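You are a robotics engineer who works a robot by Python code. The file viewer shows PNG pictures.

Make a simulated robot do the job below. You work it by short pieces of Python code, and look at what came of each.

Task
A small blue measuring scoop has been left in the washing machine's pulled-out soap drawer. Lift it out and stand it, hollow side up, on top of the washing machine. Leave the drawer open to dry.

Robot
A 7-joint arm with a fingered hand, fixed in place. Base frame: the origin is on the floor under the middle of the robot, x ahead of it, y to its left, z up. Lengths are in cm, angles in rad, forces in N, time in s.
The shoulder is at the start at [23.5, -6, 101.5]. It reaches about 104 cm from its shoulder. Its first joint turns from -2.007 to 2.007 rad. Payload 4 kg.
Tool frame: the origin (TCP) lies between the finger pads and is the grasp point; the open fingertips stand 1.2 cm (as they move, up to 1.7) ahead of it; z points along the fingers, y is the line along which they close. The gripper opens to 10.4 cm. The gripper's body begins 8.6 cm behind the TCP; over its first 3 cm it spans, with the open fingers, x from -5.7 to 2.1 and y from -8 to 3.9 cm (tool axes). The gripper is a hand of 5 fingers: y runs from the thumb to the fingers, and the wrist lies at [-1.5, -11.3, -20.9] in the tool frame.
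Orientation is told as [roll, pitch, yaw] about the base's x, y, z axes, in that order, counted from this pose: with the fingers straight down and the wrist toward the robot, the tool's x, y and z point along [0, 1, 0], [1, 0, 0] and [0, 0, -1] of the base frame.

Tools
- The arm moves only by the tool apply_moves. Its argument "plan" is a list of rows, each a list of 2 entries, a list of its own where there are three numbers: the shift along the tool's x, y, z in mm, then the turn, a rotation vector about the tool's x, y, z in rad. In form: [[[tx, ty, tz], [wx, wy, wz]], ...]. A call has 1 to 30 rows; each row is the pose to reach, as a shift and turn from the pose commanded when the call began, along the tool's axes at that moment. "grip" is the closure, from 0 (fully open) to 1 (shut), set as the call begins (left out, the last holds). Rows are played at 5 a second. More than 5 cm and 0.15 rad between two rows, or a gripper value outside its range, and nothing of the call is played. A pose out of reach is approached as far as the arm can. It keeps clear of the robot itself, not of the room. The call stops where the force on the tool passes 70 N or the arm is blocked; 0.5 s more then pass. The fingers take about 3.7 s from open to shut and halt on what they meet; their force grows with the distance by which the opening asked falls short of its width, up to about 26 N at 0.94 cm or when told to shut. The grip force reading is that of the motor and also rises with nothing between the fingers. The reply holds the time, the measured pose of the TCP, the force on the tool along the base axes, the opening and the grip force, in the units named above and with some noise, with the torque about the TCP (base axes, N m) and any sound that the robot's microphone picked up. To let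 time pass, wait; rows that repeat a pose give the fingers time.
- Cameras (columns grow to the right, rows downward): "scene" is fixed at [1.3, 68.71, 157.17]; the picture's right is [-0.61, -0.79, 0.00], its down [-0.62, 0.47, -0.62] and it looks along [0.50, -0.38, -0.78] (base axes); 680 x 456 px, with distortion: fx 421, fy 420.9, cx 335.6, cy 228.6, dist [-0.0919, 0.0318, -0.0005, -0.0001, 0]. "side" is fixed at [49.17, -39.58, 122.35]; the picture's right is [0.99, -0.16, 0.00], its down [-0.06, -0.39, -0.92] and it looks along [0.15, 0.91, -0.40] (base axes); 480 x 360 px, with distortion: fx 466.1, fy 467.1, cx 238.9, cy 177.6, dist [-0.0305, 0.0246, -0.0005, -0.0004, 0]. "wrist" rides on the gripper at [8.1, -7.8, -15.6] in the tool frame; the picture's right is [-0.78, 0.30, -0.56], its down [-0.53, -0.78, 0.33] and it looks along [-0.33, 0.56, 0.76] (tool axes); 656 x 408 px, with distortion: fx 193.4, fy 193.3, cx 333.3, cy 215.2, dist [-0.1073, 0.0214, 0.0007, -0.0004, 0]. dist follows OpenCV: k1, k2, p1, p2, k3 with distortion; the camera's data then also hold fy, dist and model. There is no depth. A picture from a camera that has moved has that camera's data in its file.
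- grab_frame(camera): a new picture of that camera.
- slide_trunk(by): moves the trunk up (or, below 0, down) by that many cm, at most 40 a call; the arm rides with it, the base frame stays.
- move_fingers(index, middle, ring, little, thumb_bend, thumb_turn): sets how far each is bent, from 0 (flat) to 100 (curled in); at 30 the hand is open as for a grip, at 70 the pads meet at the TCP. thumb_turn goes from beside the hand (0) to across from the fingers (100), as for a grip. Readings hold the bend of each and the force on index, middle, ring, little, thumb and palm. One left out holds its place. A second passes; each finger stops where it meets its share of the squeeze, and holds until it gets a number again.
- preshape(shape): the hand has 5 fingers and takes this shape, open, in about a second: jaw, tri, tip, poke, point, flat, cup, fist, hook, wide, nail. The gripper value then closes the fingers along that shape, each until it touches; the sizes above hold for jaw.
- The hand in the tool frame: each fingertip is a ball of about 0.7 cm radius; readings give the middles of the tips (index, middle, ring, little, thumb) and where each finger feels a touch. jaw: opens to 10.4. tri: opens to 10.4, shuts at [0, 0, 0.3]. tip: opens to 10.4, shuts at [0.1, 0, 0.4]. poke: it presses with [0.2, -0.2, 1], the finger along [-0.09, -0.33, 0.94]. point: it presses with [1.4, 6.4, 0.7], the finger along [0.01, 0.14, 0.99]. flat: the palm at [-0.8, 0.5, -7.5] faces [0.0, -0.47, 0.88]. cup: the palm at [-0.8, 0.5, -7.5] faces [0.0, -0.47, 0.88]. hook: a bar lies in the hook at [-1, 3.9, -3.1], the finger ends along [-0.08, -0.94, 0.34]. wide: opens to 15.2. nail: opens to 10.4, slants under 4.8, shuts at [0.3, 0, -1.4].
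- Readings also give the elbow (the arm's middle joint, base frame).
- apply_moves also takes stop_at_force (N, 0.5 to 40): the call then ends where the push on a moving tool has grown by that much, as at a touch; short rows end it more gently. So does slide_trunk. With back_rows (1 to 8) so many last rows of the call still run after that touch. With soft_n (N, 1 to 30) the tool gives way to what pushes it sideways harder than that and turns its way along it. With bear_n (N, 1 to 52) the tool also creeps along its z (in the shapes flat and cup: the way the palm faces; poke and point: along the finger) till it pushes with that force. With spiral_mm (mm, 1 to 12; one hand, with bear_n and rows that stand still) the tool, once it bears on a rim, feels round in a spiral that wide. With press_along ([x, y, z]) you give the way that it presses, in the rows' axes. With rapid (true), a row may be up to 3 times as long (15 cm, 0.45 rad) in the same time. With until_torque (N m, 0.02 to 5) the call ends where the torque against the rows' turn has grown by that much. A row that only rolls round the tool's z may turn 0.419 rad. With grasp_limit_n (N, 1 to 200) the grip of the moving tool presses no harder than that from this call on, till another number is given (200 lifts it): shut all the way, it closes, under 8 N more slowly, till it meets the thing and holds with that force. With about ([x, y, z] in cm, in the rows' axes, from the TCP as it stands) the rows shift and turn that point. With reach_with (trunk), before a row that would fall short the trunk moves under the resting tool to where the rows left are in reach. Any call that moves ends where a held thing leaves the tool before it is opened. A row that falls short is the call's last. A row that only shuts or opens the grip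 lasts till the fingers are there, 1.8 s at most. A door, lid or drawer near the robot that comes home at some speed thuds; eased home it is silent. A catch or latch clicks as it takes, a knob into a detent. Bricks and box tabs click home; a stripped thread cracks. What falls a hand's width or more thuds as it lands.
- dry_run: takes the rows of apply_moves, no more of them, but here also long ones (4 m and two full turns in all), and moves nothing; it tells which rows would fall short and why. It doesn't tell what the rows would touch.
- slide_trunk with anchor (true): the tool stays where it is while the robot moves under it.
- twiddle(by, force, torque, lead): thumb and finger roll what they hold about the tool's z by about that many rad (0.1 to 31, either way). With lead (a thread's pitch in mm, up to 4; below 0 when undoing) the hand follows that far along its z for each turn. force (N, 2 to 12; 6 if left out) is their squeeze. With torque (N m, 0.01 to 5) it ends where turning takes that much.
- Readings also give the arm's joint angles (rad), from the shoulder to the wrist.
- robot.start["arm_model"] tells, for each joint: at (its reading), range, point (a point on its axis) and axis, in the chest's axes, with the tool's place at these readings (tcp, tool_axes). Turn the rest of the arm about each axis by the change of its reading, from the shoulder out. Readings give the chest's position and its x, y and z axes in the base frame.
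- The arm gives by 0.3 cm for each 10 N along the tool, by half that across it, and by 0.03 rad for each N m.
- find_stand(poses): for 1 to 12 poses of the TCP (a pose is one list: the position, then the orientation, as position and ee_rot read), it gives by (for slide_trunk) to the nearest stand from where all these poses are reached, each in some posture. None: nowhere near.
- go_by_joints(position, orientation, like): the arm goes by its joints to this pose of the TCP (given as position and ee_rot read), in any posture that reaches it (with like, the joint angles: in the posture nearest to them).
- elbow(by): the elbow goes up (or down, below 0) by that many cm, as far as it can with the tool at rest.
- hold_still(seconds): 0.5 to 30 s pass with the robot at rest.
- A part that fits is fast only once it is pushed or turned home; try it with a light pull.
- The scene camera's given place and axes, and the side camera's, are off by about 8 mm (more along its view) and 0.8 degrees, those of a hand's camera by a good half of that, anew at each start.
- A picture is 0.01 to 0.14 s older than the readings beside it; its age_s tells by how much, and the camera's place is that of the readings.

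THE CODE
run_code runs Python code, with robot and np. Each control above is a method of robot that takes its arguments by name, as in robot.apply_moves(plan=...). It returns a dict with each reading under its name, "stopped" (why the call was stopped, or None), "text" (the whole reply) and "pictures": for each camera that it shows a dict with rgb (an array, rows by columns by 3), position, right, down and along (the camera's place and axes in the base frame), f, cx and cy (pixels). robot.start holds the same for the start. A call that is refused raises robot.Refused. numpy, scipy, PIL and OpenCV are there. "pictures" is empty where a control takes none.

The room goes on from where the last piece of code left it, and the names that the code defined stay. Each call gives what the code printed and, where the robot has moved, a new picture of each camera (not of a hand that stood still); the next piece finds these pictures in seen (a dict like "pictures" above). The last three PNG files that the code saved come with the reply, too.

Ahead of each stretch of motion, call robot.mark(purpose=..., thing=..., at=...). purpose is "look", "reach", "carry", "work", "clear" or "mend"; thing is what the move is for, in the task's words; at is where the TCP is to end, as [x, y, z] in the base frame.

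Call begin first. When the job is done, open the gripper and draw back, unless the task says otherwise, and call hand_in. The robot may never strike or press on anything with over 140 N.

Request:
begin()

```text
The code runs in /workdir/runs/start0.
t: 0.0
position: [72.87, 11.49, 102.81]
ee_rot: [0.001, 0.002, -0.001]
force: [0.2, -0.5, -1.4]
torque: [0.0, 0.0, 0.02]
width: 10.36
gripper_force: 0.1
shape: jaw
bend: [30.0, 30.0, 30.0, 30.0, 30.0, 97.0]
finger forces: [0.1, 0.0, 0.0, 0.0, 0.0, 0.0]
fingertips: [[0.61, 5.84, 0.34], [-1.12, 5.94, 0.36], [-2.78, 5.85, -0.02], [-4.34, 5.71, -1.89], [-0.01, -5.93, 0.27]]
joint angles: [-1.473, 0.264, -1.225, 2.105, 0.143, 0.328, 0.218]
elbow: [28.78, 5.89, 141.97]
trunk travel left (down, up): [-55.0, 36.0]
chest position: [23.66, 0.07, 101.37]
chest axes: [[1.0, -0.0002, -0.0008], [0.0002, 1.0, -0.0001], [0.0008, 0.0001, 1.0]]
at 0 s; pictures: scene, wrist, side
```

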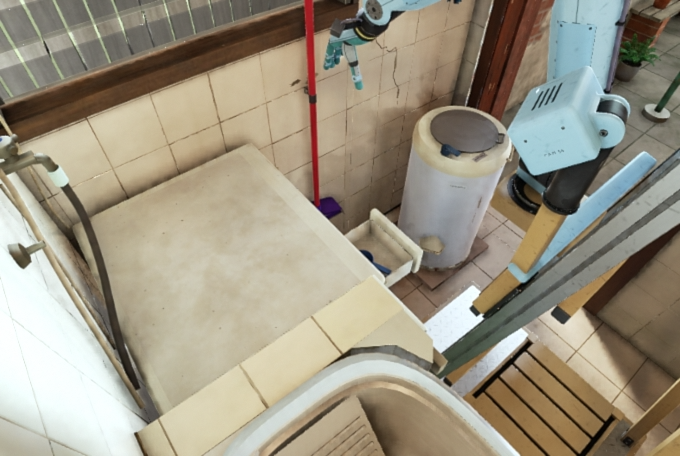

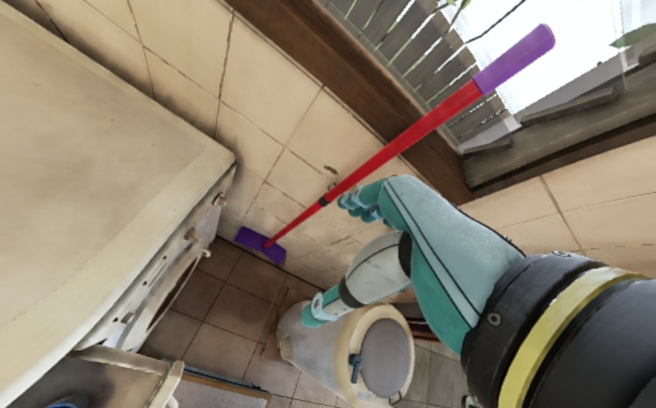

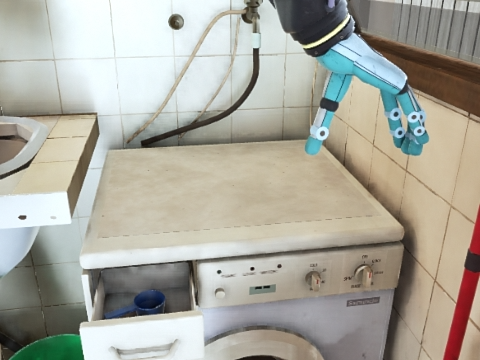

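```python
from PIL import Image
import cv2
S=robot.start
print(S.keys())
P=S['pictures']
for k,v in P.items():
    print(k,{a:b for a,b in v.items() if a!='rgb'})
def crop(pic,box,s,name):
    im=Image.fromarray(pic['rgb']).crop(box)
    im=im.resize((im.width*s,im.height*s),Image.BICUBIC); im.save(name)
crop(P['scene'],(320,190,440,310),8,'a.png')
crop(P['side'],(70,240,230,360),7,'b.png')
crop(P['wrist'],(0,308,220,408),5,'c.png')
print(S['arm_model'])
```

```text
dict_keys(['stopped', 'text', 't', 'position', 'ee_rot', 'force', 'torque', 'width', 'gripper_force', 'shape', 'bend', 'finger forces', 'fingertips', 'joint angles', 'elbow', 'trunk travel left (down, up)', 'chest position', 'chest axes', 'pictures', 'arm_model'])
scene {'position': array([  1.3 ,  68.71, 157.17]), 'right': array([-0.6072, -0.7946,  0.    ]), 'down': array([-0.6205,  0.4742, -0.6246]), 'along': array([ 0.4963, -0.3793, -0.7809]), 'f': 421.0, 'cx': 335.6, 'cy': 228.6, 'fy': 420.9, 'dist': array([-0.0919,  0.0318, -0.0005, -0.0001,  0.    ]), 'model': 'radial', 'age_s': 0.082}
wrist {'position': array([ 65.19,  19.6 , 118.3 ]), 'right': array([ 0.2958, -0.7762,  0.5566]), 'down': array([-0.7772, -0.5344, -0.3323]), 'along': array([ 0.5554, -0.3343, -0.7614]), 'f': 193.4, 'cx': 333.3, 'cy': 215.2, 'fy': 193.3, 'dist': array([-0.1073,  0.0214,  0.0007, -0.0004,  0.    ]), 'model': 'radial', 'age_s': 0.02}
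side {'position': array([ 49.17, -39.58, 122.35]), 'right': array([ 0.9867, -0.1624,  0.    ]), 'down': array([-0.0642, -0.3904, -0.9184]), 'along': array([ 0.1491,  0.9062, -0.3956]), 'f': 466.1, 'cx': 238.9, 'cy': 177.6, 'fy': 467.1, 'dist': array([-0.0305,  0.0246, -0.0005, -0.0004,  0.    ]), 'model': 'radial', 'age_s': 0.101}
{'at': [-1.47288, 0.26337, -1.22452, 2.10452, 0.14329, 0.3276, 0.21852], 'range': [[-1.95477, 1.95477], [-0.31416, 2.70526], [-2.56563, 2.56563], [0.03491, 2.56563], [-2.86234, 2.86234], [-2.00713, 2.00713], [-3.00197, 3.00197]], 'point': [[-0.08, -6.01, -9.94], [-0.09, -6.01, 0.06], [0.23, -2.72, 12.34], [4.84, 5.9, 40.65], [16.77, 8.11, 36.98], [37.77, 9.9, 22.49], [41.98, 9.9, 16.91]], 'axis': [[0.0008, 0.0001, -1.0], [-0.9952, 0.0977, -0.0008], [0.0246, 0.2589, 0.9656], [-0.2488, 0.9371, -0.245], [0.8211, 0.0699, -0.5666], [-0.1728, 0.9763, -0.13], [0.6024, 0.0003, -0.7982]], 'slides': [False, False, False, False, False, False, False], 'tcp': [49.13, 11.41, 1.58], 'tool_axes': [[0.0003, 1.0, 0.0006], [1.0, -0.0003, 0.0007], [0.0007, 0.0006, -1.0]]}
at 0 s; pictures: a.png, b.png, c.png
```

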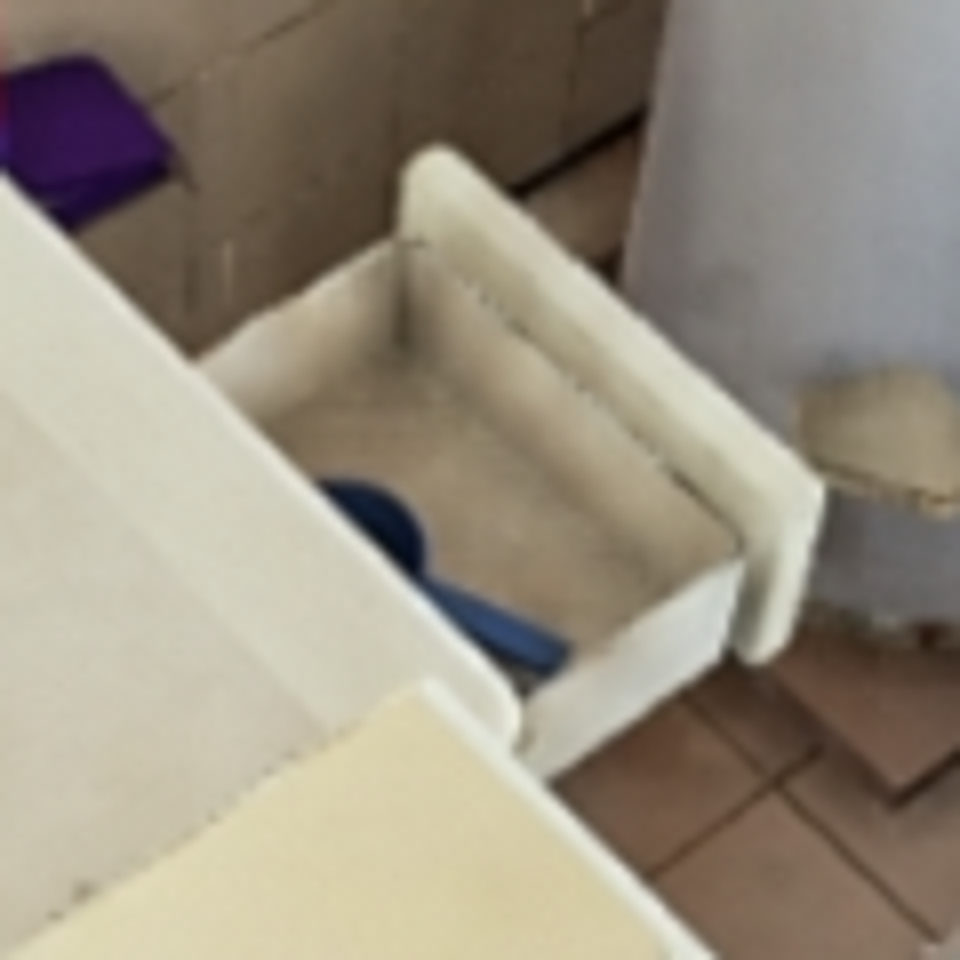

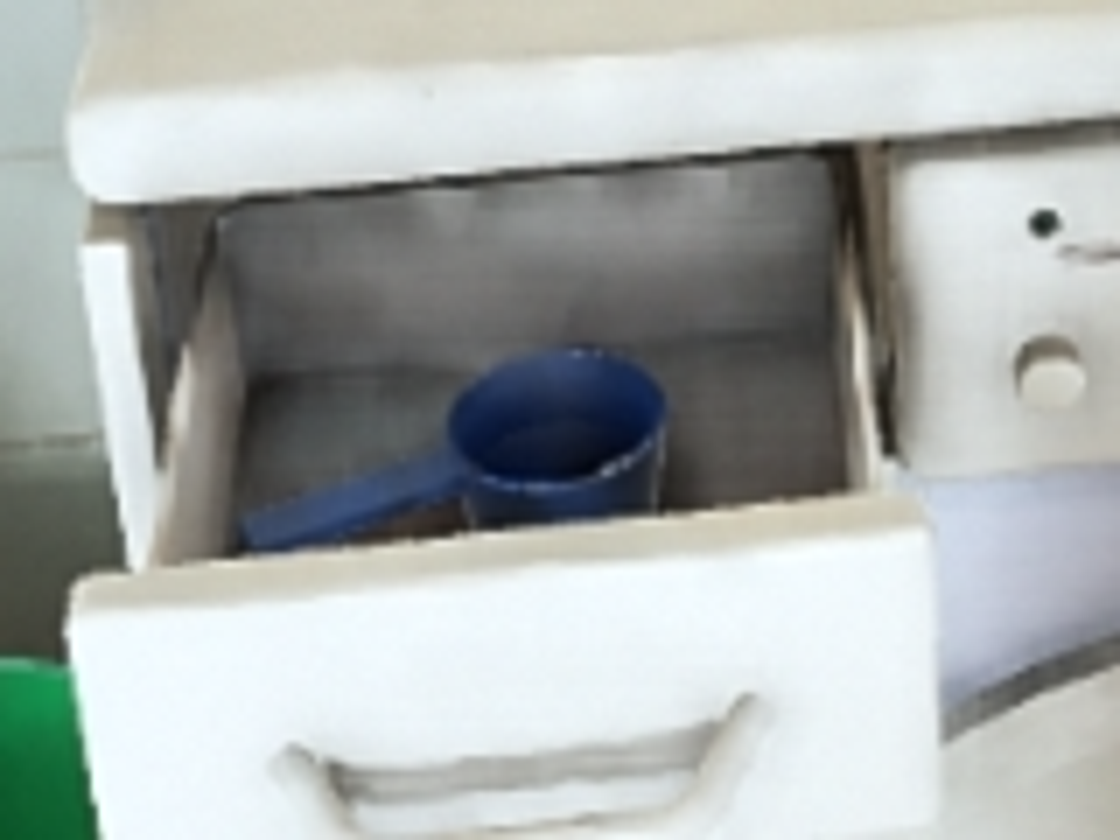

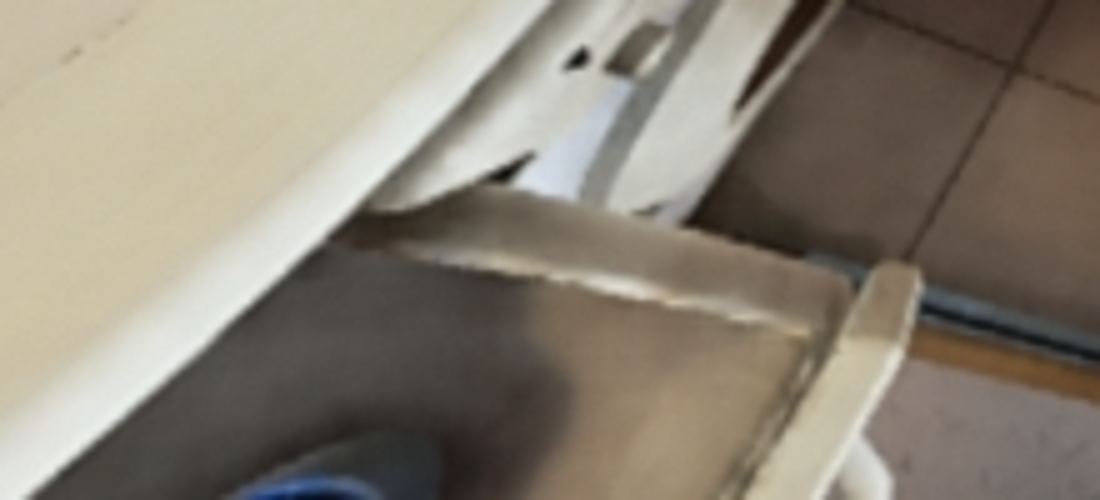

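```python
from scipy.spatial.transform import Rotation as Rot
def K(p): return np.array([[p['f'],0,p['cx']],[0,p.get('fy',p['f']),p['cy']],[0,0,1.]])
def Rc(p): return np.stack([p['right'],p['down'],p['along']],1)
def ray(p,uv):
    n=cv2.undistortPointsIter(np.array([[uv]],float),K(p),np.array(p['dist']),None,None,(3,100,1e-9))[0,0]
    d=Rc(p)@np.array([n[0],n[1],1]); return np.array(p['position']),d/np.linalg.norm(d)
def proj(p,X):
    X=np.atleast_2d(np.array(X,float)); c=(X-p['position'])@Rc(p)
    return cv2.projectPoints(c,np.zeros(3),np.zeros(3),K(p),np.array(p['dist']))[0][:,0]
def tri(*obs):
    A=np.zeros((3,3));b=np.zeros(3);rs=[]
    for p,uv in obs:
        o,d=ray(p,uv);M=np.eye(3)-np.outer(d,d);A+=M;b+=M@o;rs.append((o,M))
    X=np.linalg.solve(A,b)
    return X.round(2),[round(float(np.linalg.norm(M@(X-o))),2) for o,M in rs]
def onz(p,uv,z):
    o,d=ray(p,uv);return (o+d*(z-o[2])/d[2]).round(2)
sc,sd,wr=P['scene'],P['side'],P['wrist']
a=lambda u,v:(sc,(320+u/8-.5,190+v/8-.5))
b=lambda u,v:(sd,(70+u/7-.5,240+v/7-.5))
c=lambda u,v:(wr,(u/5-.5,308+v/5-.5))
print('panel R',tri(a(432,152),b(918,510)),tri(a(432,152),b(918,510),c(870,340)))
print('panel L',tri(a(805,490),b(78,595)))
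print('handle end',tri(a(560,660),b(245,535)))
print('top FL corner',tri(a(515,705),b(80,110)))
print('top FR',tri((sc,(249,144)),(sd,(402,229)),(wr,(233,154))))
print('top BR',tri((sc,(73,225)),(sd,(318,139))))
for z in (76,77,78,79,80):
    print(z,onz(*b(557,415),z),onz(*b(447,430),z),onz(*b(668,400),z),onz(*b(560,348),z),onz(*b(550,483),z),'|',onz(*a(350,480),z),onz(*a(425,545),z),onz(*c(310,478),z))
crop(sd,(60,120,420,360),3,'a.png');crop(sc,(50,120,450,440),3,'b.png')
```

```text
panel R (array([52.56, 17.31, 75.65]), [0.1, 0.1]) (array([52.76, 17.01, 75.56]), [0.26, 0.32, 0.42])
panel L (array([35.22, 17.29, 75.87]), [0.16, 0.16])
handle end (array([37.3 , 24.66, 71.05]), [0.08, 0.08])
top FL corner (array([33.65, 30.81, 79.23]), [0.03, 0.03])
top FR (array([92.09, 30.92, 78.41]), [0.57, 0.39, 0.55])
top BR (array([91.72, 81.73, 79.37]), [0.54, 0.54])
76 [44.91 21.47 76.  ] [42.49 21.33 76.  ] [47.38 21.62 76.  ] [44.95 23.95 76.  ] [44.79 19.12 76.  ] | [43.84 27.93 76.  ] [40.7  27.68 76.  ] [49.28 26.05 76.  ]
77 [45.   20.16 77.  ] [42.64 20.01 77.  ] [47.42 20.3  77.  ] [45.04 22.58 77.  ] [44.88 17.86 77.  ] | [43.32 28.43 77.  ] [40.21 28.19 77.  ] [49.66 25.9  77.  ]
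78 [45.1  18.84 78.  ] [42.78 18.7  78.  ] [47.46 18.98 78.  ] [45.13 21.21 78.  ] [44.98 16.59 78.  ] | [42.8  28.93 78.  ] [39.73 28.69 78.  ] [50.03 25.75 78.  ]
79 [45.19 17.52 79.  ] [42.92 17.38 79.  ] [47.5  17.66 79.  ] [45.23 19.83 79.  ] [45.07 15.32 79.  ] | [42.27 29.43 79.  ] [39.24 29.2  79.  ] [50.41 25.59 79.  ]
80 [45.28 16.2  80.  ] [43.07 16.07 80.  ] [47.54 16.34 80.  ] [45.32 18.46 80.  ] [45.17 14.06 80.  ] | [41.75 29.94 80.  ] [38.76 29.7  80.  ] [50.78 25.44 80.  ]
at 0 s; pictures: a.png, b.png
```

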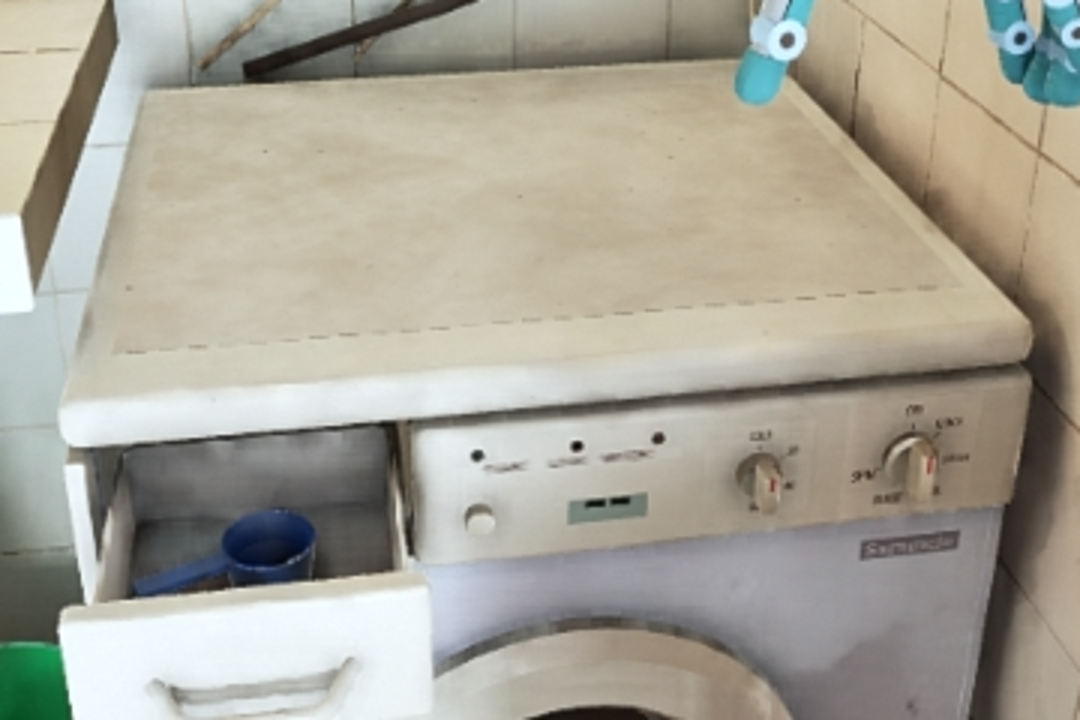

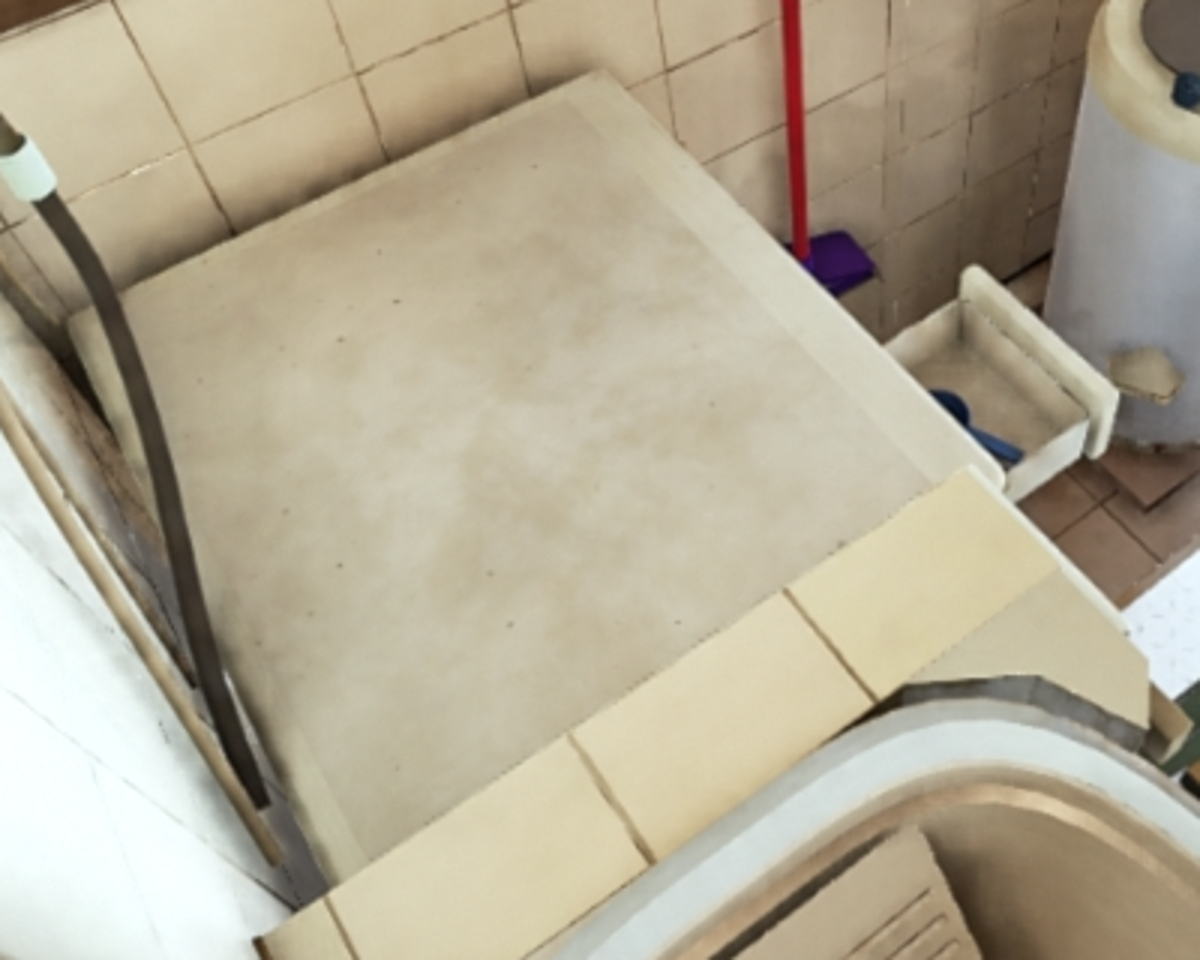

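```python
def avg(cam,n=6):
    fr=[robot.grab_frame(camera=cam)['pictures'][cam] for _ in range(n)]
    p=dict(fr[-1]);p['rgb']=np.mean([f['rgb'].astype(float) for f in fr],0).round().astype(np.uint8);return p
sc,sd,wr=avg('scene'),avg('side'),avg('wrist')
for z in (70,71,71.5,72,73):
    print(z,onz(*b(557,415),z),onz(*b(447,430),z),onz(*b(668,400),z),onz(*b(560,348),z),onz(*b(550,483),z),'|',onz(*a(350,480),z),onz(*a(425,545),z),onz(*c(310,478),z))
print('ledge corner',tri(a(425,685),(sd,(67,191))))
print('wall top R front',onz(*a(400,238),73),onz(*c(850,280),73),tri(a(400,238),c(850,280)))
print('floor R front',tri(a(402,360),c(812,338)))
for z in (66,67,68): print(z,'floor',onz(*a(402,360),z),onz(*c(812,338),z),onz(*b(245,378),z),onz(*b(832,335),z))
for z in (72,73,74): print(z,'walltop',onz(*a(402,238),z),onz(*a(742,558),z),onz(*a(530,695),z),onz(*b(218,215),z),onz(*b(825,152),z),onz(*b(150,560),z),onz(*b(880,480),z))
crop(sc,(320,190,440,310),8,'a.png')
crop(sd,(70,240,230,360),7,'b.png')
crop(sd,(260,0,460,170),5,'c.png')
```

```text
70 [44.36 29.38 70.  ] [41.63 29.21 70.  ] [47.15 29.54 70.  ] [44.41 32.17 70.  ] [44.22 26.72 70.  ] | [46.99 24.91 70.  ] [43.61 24.65 70.  ] [47.02 26.97 70.  ]
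71 [44.45 28.06 71.  ] [41.77 27.9  71.  ] [47.19 28.22 71.  ] [44.5 30.8 71. ] [44.31 25.45 71.  ] | [46.46 25.41 71.  ] [43.13 25.15 71.  ] [47.4  26.81 71.  ]
71.5 [44.5 27.4 71.5] [41.84 27.24 71.5 ] [47.21 27.56 71.5 ] [44.54 30.11 71.5 ] [44.36 24.82 71.5 ] | [46.2  25.67 71.5 ] [42.88 25.41 71.5 ] [47.59 26.74 71.5 ]
72 [44.54 26.74 72.  ] [41.92 26.58 72.  ] [47.23 26.9  72.  ] [44.59 29.43 72.  ] [44.41 24.19 72.  ] | [45.94 25.92 72.  ] [42.64 25.66 72.  ] [47.77 26.66 72.  ]
73 [44.64 25.42 73.  ] [42.06 25.27 73.  ] [47.27 25.58 73.  ] [44.68 28.06 73.  ] [44.5  22.92 73.  ] | [45.42 26.42 73.  ] [42.16 26.16 73.  ] [48.15 26.51 73.  ]
ledge corner (array([31.63, 36.72, 88.57]), [0.14, 0.14])
wall top R front [51.91 18.9  73.  ] [53.66 18.06 73.  ] (array([53.11, 17.89, 71.1 ]), [0.12, 0.12])
floor R front (array([50.77, 18.5 , 67.56]), [0.65, 0.65])
66 floor [51.9  18.24 66.  ] [49.95 17.9  66.  ] [35.41 37.66 66.  ] [51.64 37.03 66.  ]
67 floor [51.35 18.79 67.  ] [50.24 17.93 67.  ] [35.65 36.29 67.  ] [51.59 35.67 67.  ]
68 floor [50.79 19.35 68.  ] [50.53 17.97 68.  ] [35.9  34.92 68.  ] [51.55 34.31 68.  ]
72 walltop [52.47 18.26 72.  ] [36.33 18.24 72.  ] [36.6 26.7 72. ] [35.47 36.75 72.  ] [51.72 37.19 72.  ] [35.37 22.88 72.  ] [52.13 23.05 72.  ]
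73 walltop [51.87 18.85 73.  ] [35.92 18.83 73.  ] [36.19 27.19 73.  ] [35.75 35.23 73.  ] [51.67 35.66 73.  ] [35.65 21.64 73.  ] [52.07 21.81 73.  ]
74 walltop [51.27 19.45 74.  ] [35.51 19.42 74.  ] [35.77 27.69 74.  ] [36.02 33.72 74.  ] [51.62 34.14 74.  ] [35.92 20.4  74.  ] [52.02 20.56 74.  ]
at 0 s; pictures: a.png, b.png, c.png
```

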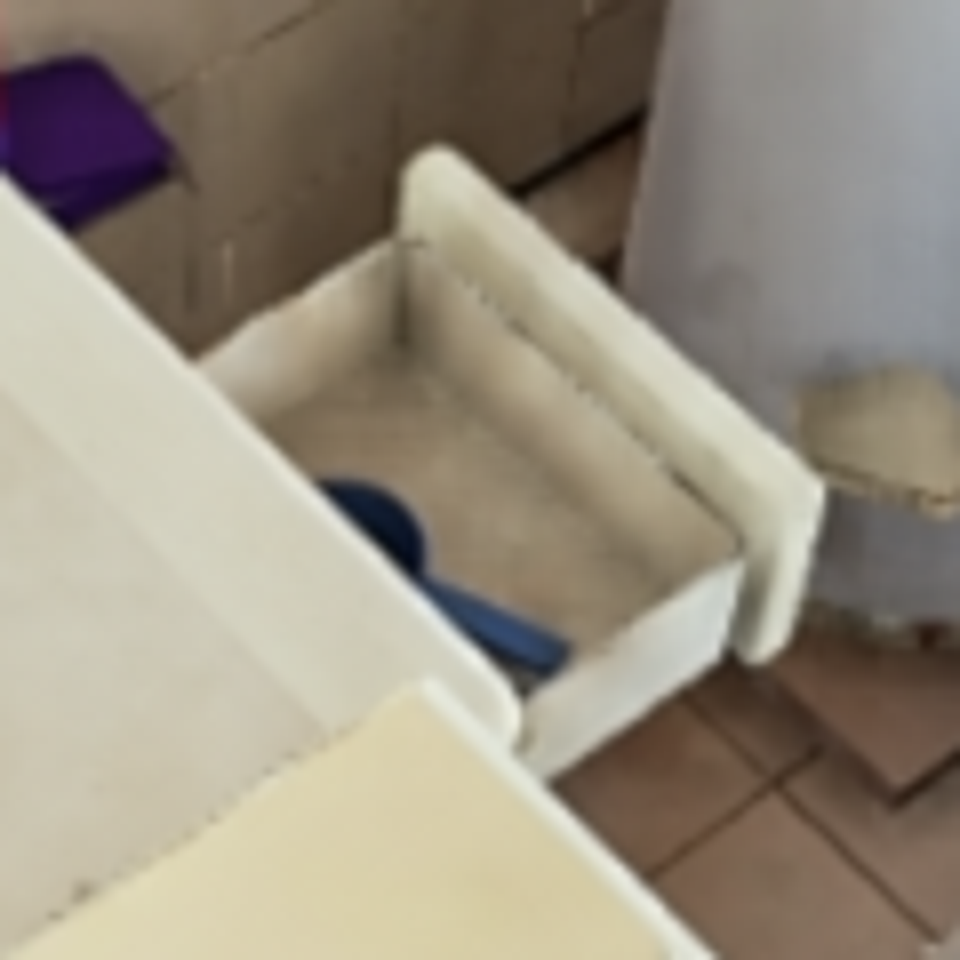

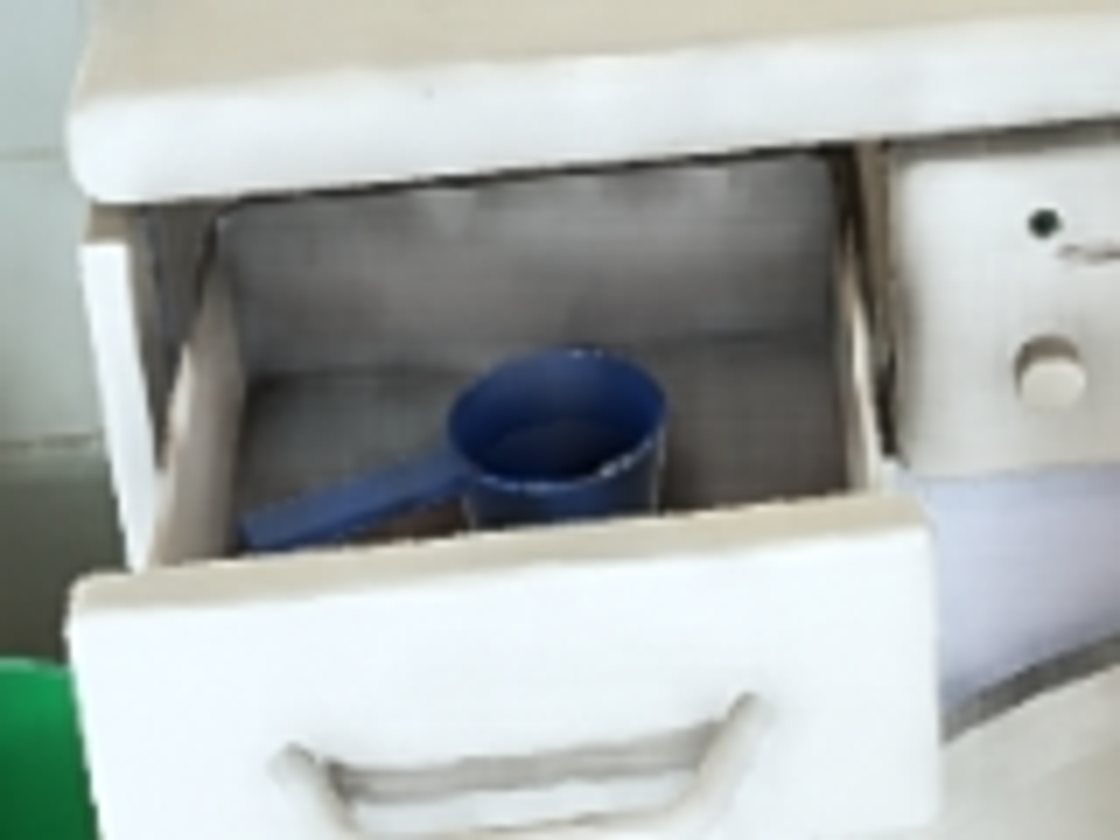

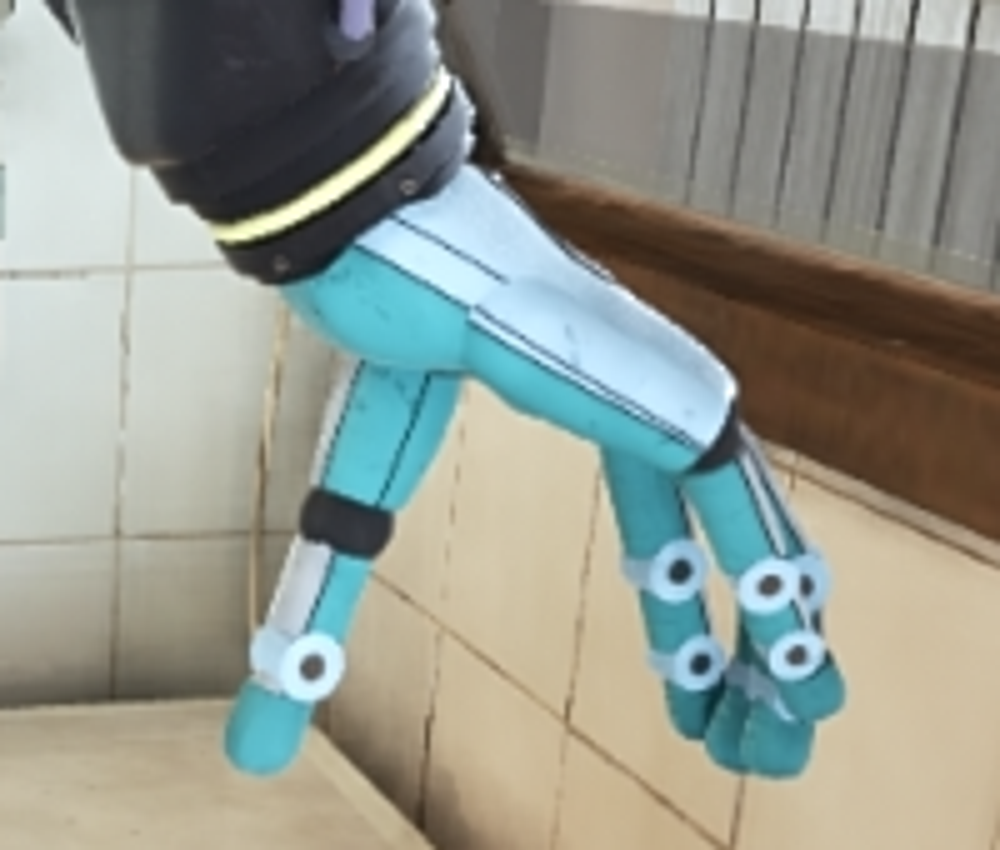

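```python
R0=np.array([[0,1,0],[1,0,0],[0,0,-1.]]).T
def Rof(e): return Rot.from_euler('xyz',e).as_matrix()@R0
def eof(R): return Rot.from_matrix(R@R0.T).as_euler('xyz')
Rg=Rot.from_euler('x',13,degrees=True).as_matrix()@Rot.from_euler('z',-18,degrees=True).as_matrix()@R0
print(Rg.round(3),eof(Rg))
pg=np.array([44.45,27.9,70.0])
for n,v in dict(wrist=[-1.5,-11.3,-20.9],cam=[8.1,-7.8,-15.6],b1=[2.1,-8,-11.6],b2=[-5.8,5,-7],b3=[2.4,4,-7],th=[1,-5,-7]).items(): print(n,(pg+Rg@v).round(1))
cmdp=np.array(S['position']);cmdR=Rof(S['ee_rot'])
def rows(poses):
    return [[list(map(float,cmdR.T@(p-cmdp)*10)),list(map(float,Rot.from_matrix(cmdR.T@R).as_rotvec()))] for p,R in poses]
pre=pg-Rg[:,2]*13
print(pre)
print(robot.dry_run(plan=rows([(pre,Rg),(pg,Rg),(pre+[0,0,3],Rg),(np.array([55,44,86.]),Rg),(np.array([55,44,82.]),Rg)]))['text'])
print(robot.find_stand(poses=[list(map(float,list(p)+list(eof(Rg)))) for p in (pre,pg,[55,44,82])])['text'])
for z in (0,40,80,120,150): print(z,onz(sc,(445,372),z),onz(sc,(560,260),z),onz(sc,(678,155),z))
def overlay(pic,pts,box,s,name):
    im=np.array(Image.fromarray(pic['rgb']).crop(box).resize(((box[2]-box[0])*s,(box[3]-box[1])*s),Image.BICUBIC))
    for u,v in proj(pic,pts): cv2.circle(im,(int((u+.5-box[0])*s),int((v+.5-box[1])*s)),3,(255,0,0),-1)
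    Image.fromarray(im).save(name)
tips=cmdp+np.array(S['fingertips'])@cmdR.T
overlay(sd,tips,(280,70,450,170),6,'a.png');overlay(sc,tips,(300,10,400,110),8,'b.png');overlay(wr,tips,(270,160,450,350),5,'c.png')
```

```text
[[ 0.309  0.951  0.   ]
 [ 0.927 -0.301  0.225]
 [ 0.214 -0.07  -0.974]] [ 0.21613888  0.0695698  -0.30660848]
wrist [33.2 25.2 90.8]
cam [39.5 34.2 87.5]
b1 [37.5 29.6 82.3]
b2 [47.4 19.4 75.2]
b3 [49.  27.3 77.1]
th [40.  28.8 77.4]
[44.45       24.97563629 82.66681084]
would fall short: row 1, 2, 3, 4 (row 1: joint 1, 4 at its end (1 is at the shoulder); short by 8.0 cm and 0.087 rad; another posture of the arm reaches the last pose; with reach_with the robot looks for a place from which the rows are in reach)
fingertips at the last pose, as now bent (base frame): [[60.6, 42.8, 81.5], [60.2, 41.2, 81.1], [59.7, 39.5, 81.1], [59.0, 37.8, 82.6], [49.3, 45.7, 82.3]]
by: -10.0
0 [20.33  1.74 -0.  ] [ 23.42 -78.72   0.  ] [  22.44 -202.28    0.  ]
40 [15.49 18.79 40.  ] [ 17.79 -41.2   40.  ] [  17.06 -133.32   40.  ]
80 [10.64 35.83 80.  ] [12.16 -3.68 80.  ] [ 11.68 -64.35  80.  ]
120 [  5.8   52.87 120.  ] [  6.53  33.84 120.  ] [  6.3    4.62 120.  ]
150 [  2.17  65.66 150.  ] [  2.31  61.98 150.  ] [  2.26  56.35 150.  ]
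at 0 s; pictures: scene, wrist, side, a.png, b.png, c.png
```

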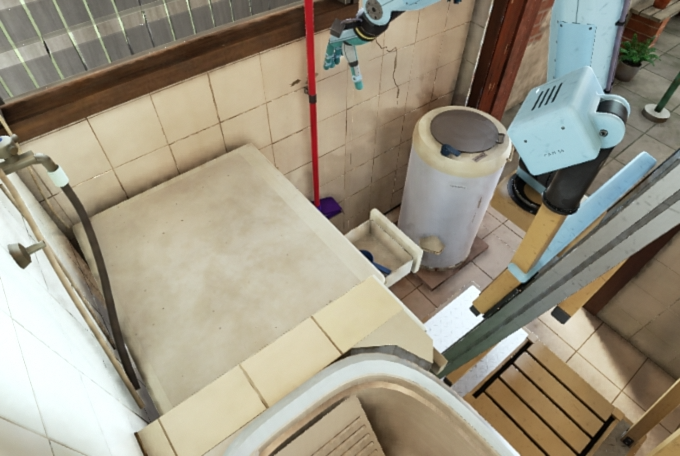

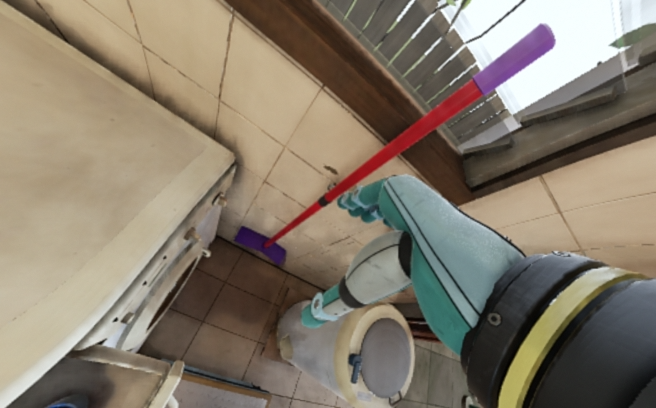

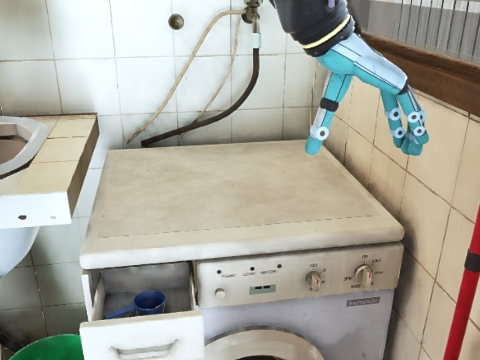

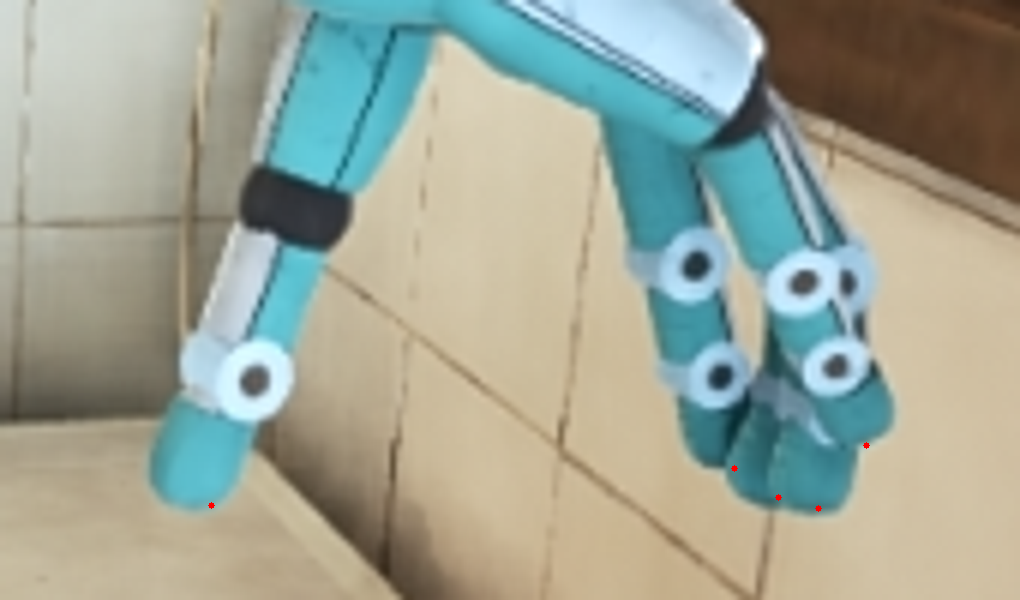

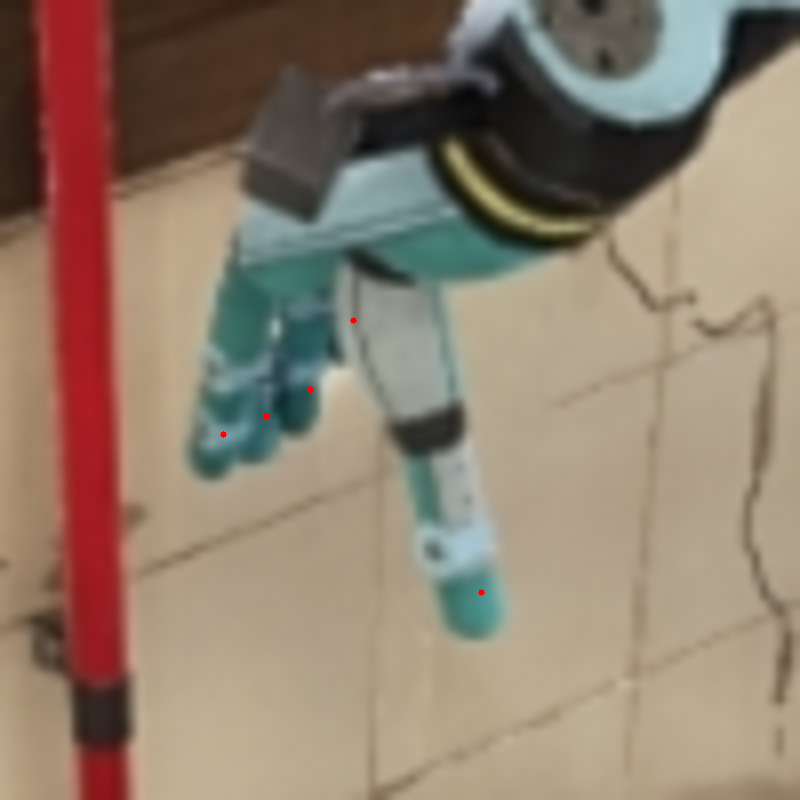

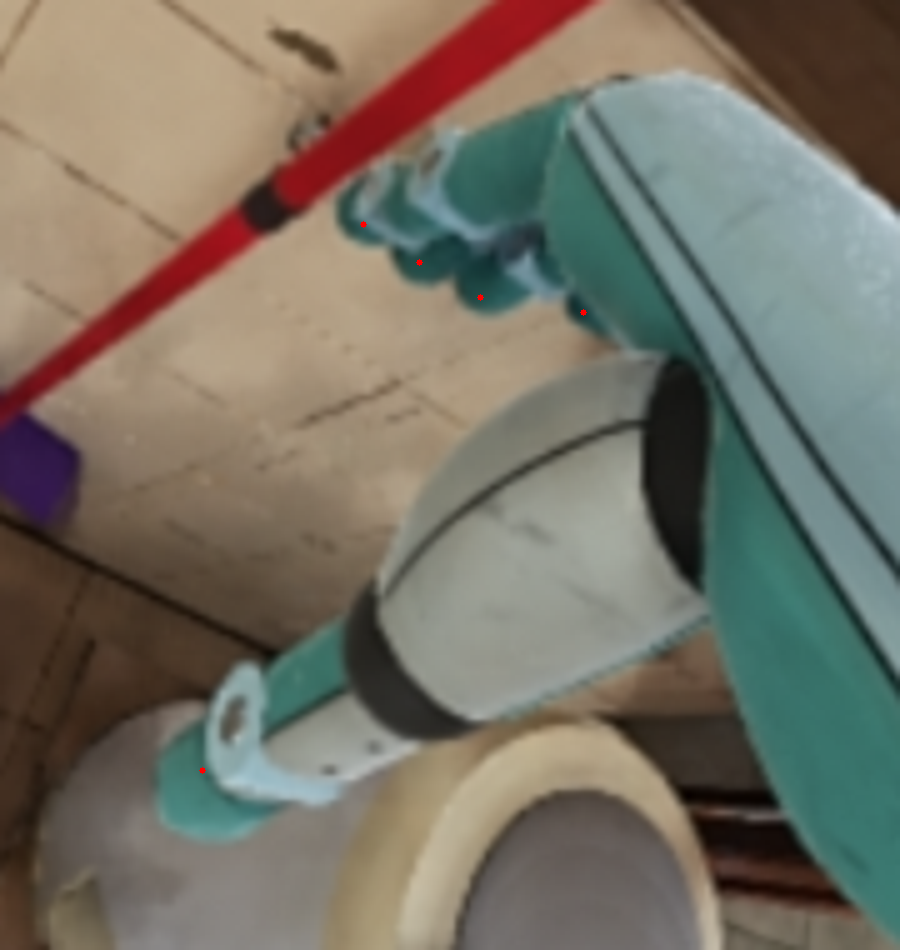

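```python
from scipy.optimize import least_squares
AM=S['arm_model'];q0=np.array(AM['at']);rng=np.array(AM['range'])
def fk(q,chest,CA=np.eye(3)):
    R=np.eye(3);t=np.zeros(3);pts=[]
    for i in range(7):
        p=np.array(AM['point'][i]);ax=np.array(AM['axis'][i]);pts.append(R@p+t)
        r=Rot.from_rotvec(ax/np.linalg.norm(ax)*(q[i]-q0[i])).as_matrix()
        t=t+R@(p-r@p);R=R@r
    return chest+CA@(R@AM['tcp']+t),CA@R@np.array(AM['tool_axes']).T,chest+np.array(pts)@CA.T
ch0=np.array(S['chest position'])
def ik(p,R,chest,qs,w=.02):
    def f(q):
        a_,b_,_=fk(q,chest);return np.r_[a_-p,30*Rot.from_matrix(R@b_.T).as_rotvec(),w*(q-qs)]
    r=least_squares(f,np.clip(qs,rng[:,0]+1e-3,rng[:,1]-1e-3),bounds=(rng[:,0],rng[:,1]));return r.x,np.linalg.norm(r.fun[:6])
def interp(p0,Ra,p1,Rb,n):
    w=Rot.from_matrix(Ra.T@Rb).as_rotvec()
    return [(p0+(p1-p0)*s,Ra@Rot.from_rotvec(w*s).as_matrix()) for s in np.arange(1,n+1)/n]
for dz in (-10,0,10,15,20,25,30,35):
    q=q0.copy();ch=ch0+[0,0,dz];p=cmdp+[0,0,dz];R=cmdR
    print('dz',dz)
    for tgt in (pre,pg,pre+[0,0,3],np.array([55,44,82.])):
        for pp,RR in interp(p,R,tgt,Rg,6): q,e=ik(pp,RR,ch,q,.3)
        p,R=tgt,Rg;pts=fk(q,ch)[2]
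        print('  ',q.round(2),round(e,2),pts[3].round(0),pts[5].round(0))
```

```text
dz -10
   [-1.95  0.09 -0.74  2.53 -1.05  0.6   2.52] 0.0 [ 24.   1. 133.] [ 33.  22. 104.]
   [-1.95  0.62 -0.78  2.49 -1.32  0.17  3.  ] 0.86 [ 16.  20. 124.] [33. 26. 91.]
   [-1.94 -0.01 -0.69  2.49 -0.99  0.71  2.43] 0.0 [ 25.  -3. 134.] [ 33.  22. 107.]
   [-1.56  0.52 -0.5   1.92 -0.59  0.58  2.  ] 0.0 [ 26.  18. 127.] [ 44.  41. 103.]
dz 0
   [-1.95  0.48 -0.8   2.57 -1.4   0.23  3.  ] 0.78 [ 18.  16. 138.] [ 33.  23. 104.]
   [-1.94  0.98 -0.72  2.47  0.12 -0.22  1.77] 0.0 [ 13.  30. 122.] [33. 25. 91.]
   [-1.87  0.34 -0.7   2.57  1.84 -0.37 -0.28] 0.38 [ 21.  11. 140.] [ 33.  23. 107.]
   [-1.43  0.67 -0.34  1.96  2.25 -0.46 -0.77] 0.0 [ 29.  23. 132.] [ 44.  41. 103.]
dz 10
   [-1.73  0.79 -0.52  2.56  0.73 -0.36  1.04] 0.0 [ 20.  26. 139.] [ 33.  22. 104.]
   [-1.61  1.13 -0.33  2.35  0.72 -0.48  1.19] 0.0 [ 23.  34. 126.] [33. 25. 91.]
   [-1.84  0.73 -0.66  2.57  0.78 -0.24  0.96] 0.41 [ 18.  24. 141.] [ 33.  23. 106.]
   [-1.82  1.11 -0.87  1.94  0.79  0.22  1.  ] 0.0 [ 17.  33. 128.] [ 44.  41. 103.]
dz 15
   [-1.6   0.91 -0.37  2.52  0.72 -0.48  1.09] 0.0 [ 24.  30. 139.] [ 33.  22. 104.]
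   [-1.55  1.24 -0.26  2.26  0.75 -0.54  1.18] 0.0 [ 25.  35. 126.] [33. 25. 91.]
   [-1.65  0.83 -0.43  2.55  0.75 -0.42  1.03] 0.0 [ 22.  28. 142.] [ 33.  22. 107.]
   [-1.77  1.18 -0.79  1.9   0.85  0.16  0.99] 0.0 [ 18.  34. 130.] [ 44.  41. 103.]
dz 20
   [-1.51  1.05 -0.26  2.45  0.72 -0.58  1.12] 0.0 [ 27.  33. 139.] [ 33.  22. 104.]
   [-1.51  1.36 -0.21  2.17  0.78 -0.59  1.15] 0.0 [ 27.  36. 127.] [33. 25. 91.]
   [-1.54  0.96 -0.3   2.49  0.74 -0.54  1.08] 0.0 [ 26.  31. 143.] [ 33.  22. 107.]
   [-1.73  1.27 -0.73  1.85  0.92  0.1   0.96] 0.0 [ 20.  35. 131.] [ 44.  41. 103.]
dz 25
   [-1.45  1.18 -0.19  2.37  0.74 -0.66  1.13] 0.0 [ 29.  34. 139.] [ 33.  22. 104.]
   [-1.47  1.47 -0.16  2.06  0.82 -0.63  1.11] 0.0 [ 29.  36. 127.] [33. 25. 91.]
   [-1.47  1.09 -0.21  2.42  0.75 -0.63  1.1 ] 0.0 [ 29.  33. 142.] [ 33.  22. 107.]
   [-1.7   1.36 -0.68  1.79  1.01  0.07  0.92] 0.0 [ 21.  36. 132.] [ 44.  41. 103.]
dz 30
   [-1.4   1.3  -0.14  2.28  0.75 -0.71  1.12] 0.0 [ 31.  35. 139.] [ 33.  22. 104.]
   [-1.43  1.58 -0.13  1.94  0.85 -0.65  1.06] 0.0 [ 30.  36. 127.] [33. 25. 91.]
   [-1.41  1.22 -0.15  2.34  0.76 -0.7   1.1 ] 0.0 [ 31.  35. 142.] [ 33.  22. 107.]
   [-1.69  1.47 -0.66  1.7   1.12  0.05  0.86] 0.01 [ 21.  37. 133.] [ 44.  41. 103.]
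dz 35
   [-1.37  1.42 -0.1   2.18  0.77 -0.75  1.09] 0.0 [ 33.  36. 139.] [ 33.  22. 104.]
   [-1.4   1.69 -0.1   1.8   0.89 -0.66  1.  ] 0.0 [ 31.  35. 127.] [33. 25. 91.]
   [-1.37  1.35 -0.1   2.24  0.77 -0.75  1.08] 0.0 [ 33.  35. 142.] [ 33.  22. 107.]
   [-1.44  1.45 -0.33  1.61  1.53 -0.27  0.25] 0.01 [ 31.  36. 138.] [ 44.  41. 103.]
at 0 s; pictures: none, as the robot has not moved
```

```python
crop(sc,(400,0,680,456),3,'a.png')
overlay(sc,[[25,35,126],[24,30,140],[23.5,-6,101.5],[23.5,-6,120],[0,0,0],[33,25,91],[28.78,5.89,141.97]],(0,0,680,456),2,'b.png')
crop(wr,(0,0,656,408),2,'c.png')
```

```text
at 0 s; pictures: a.png, b.png, c.png
```

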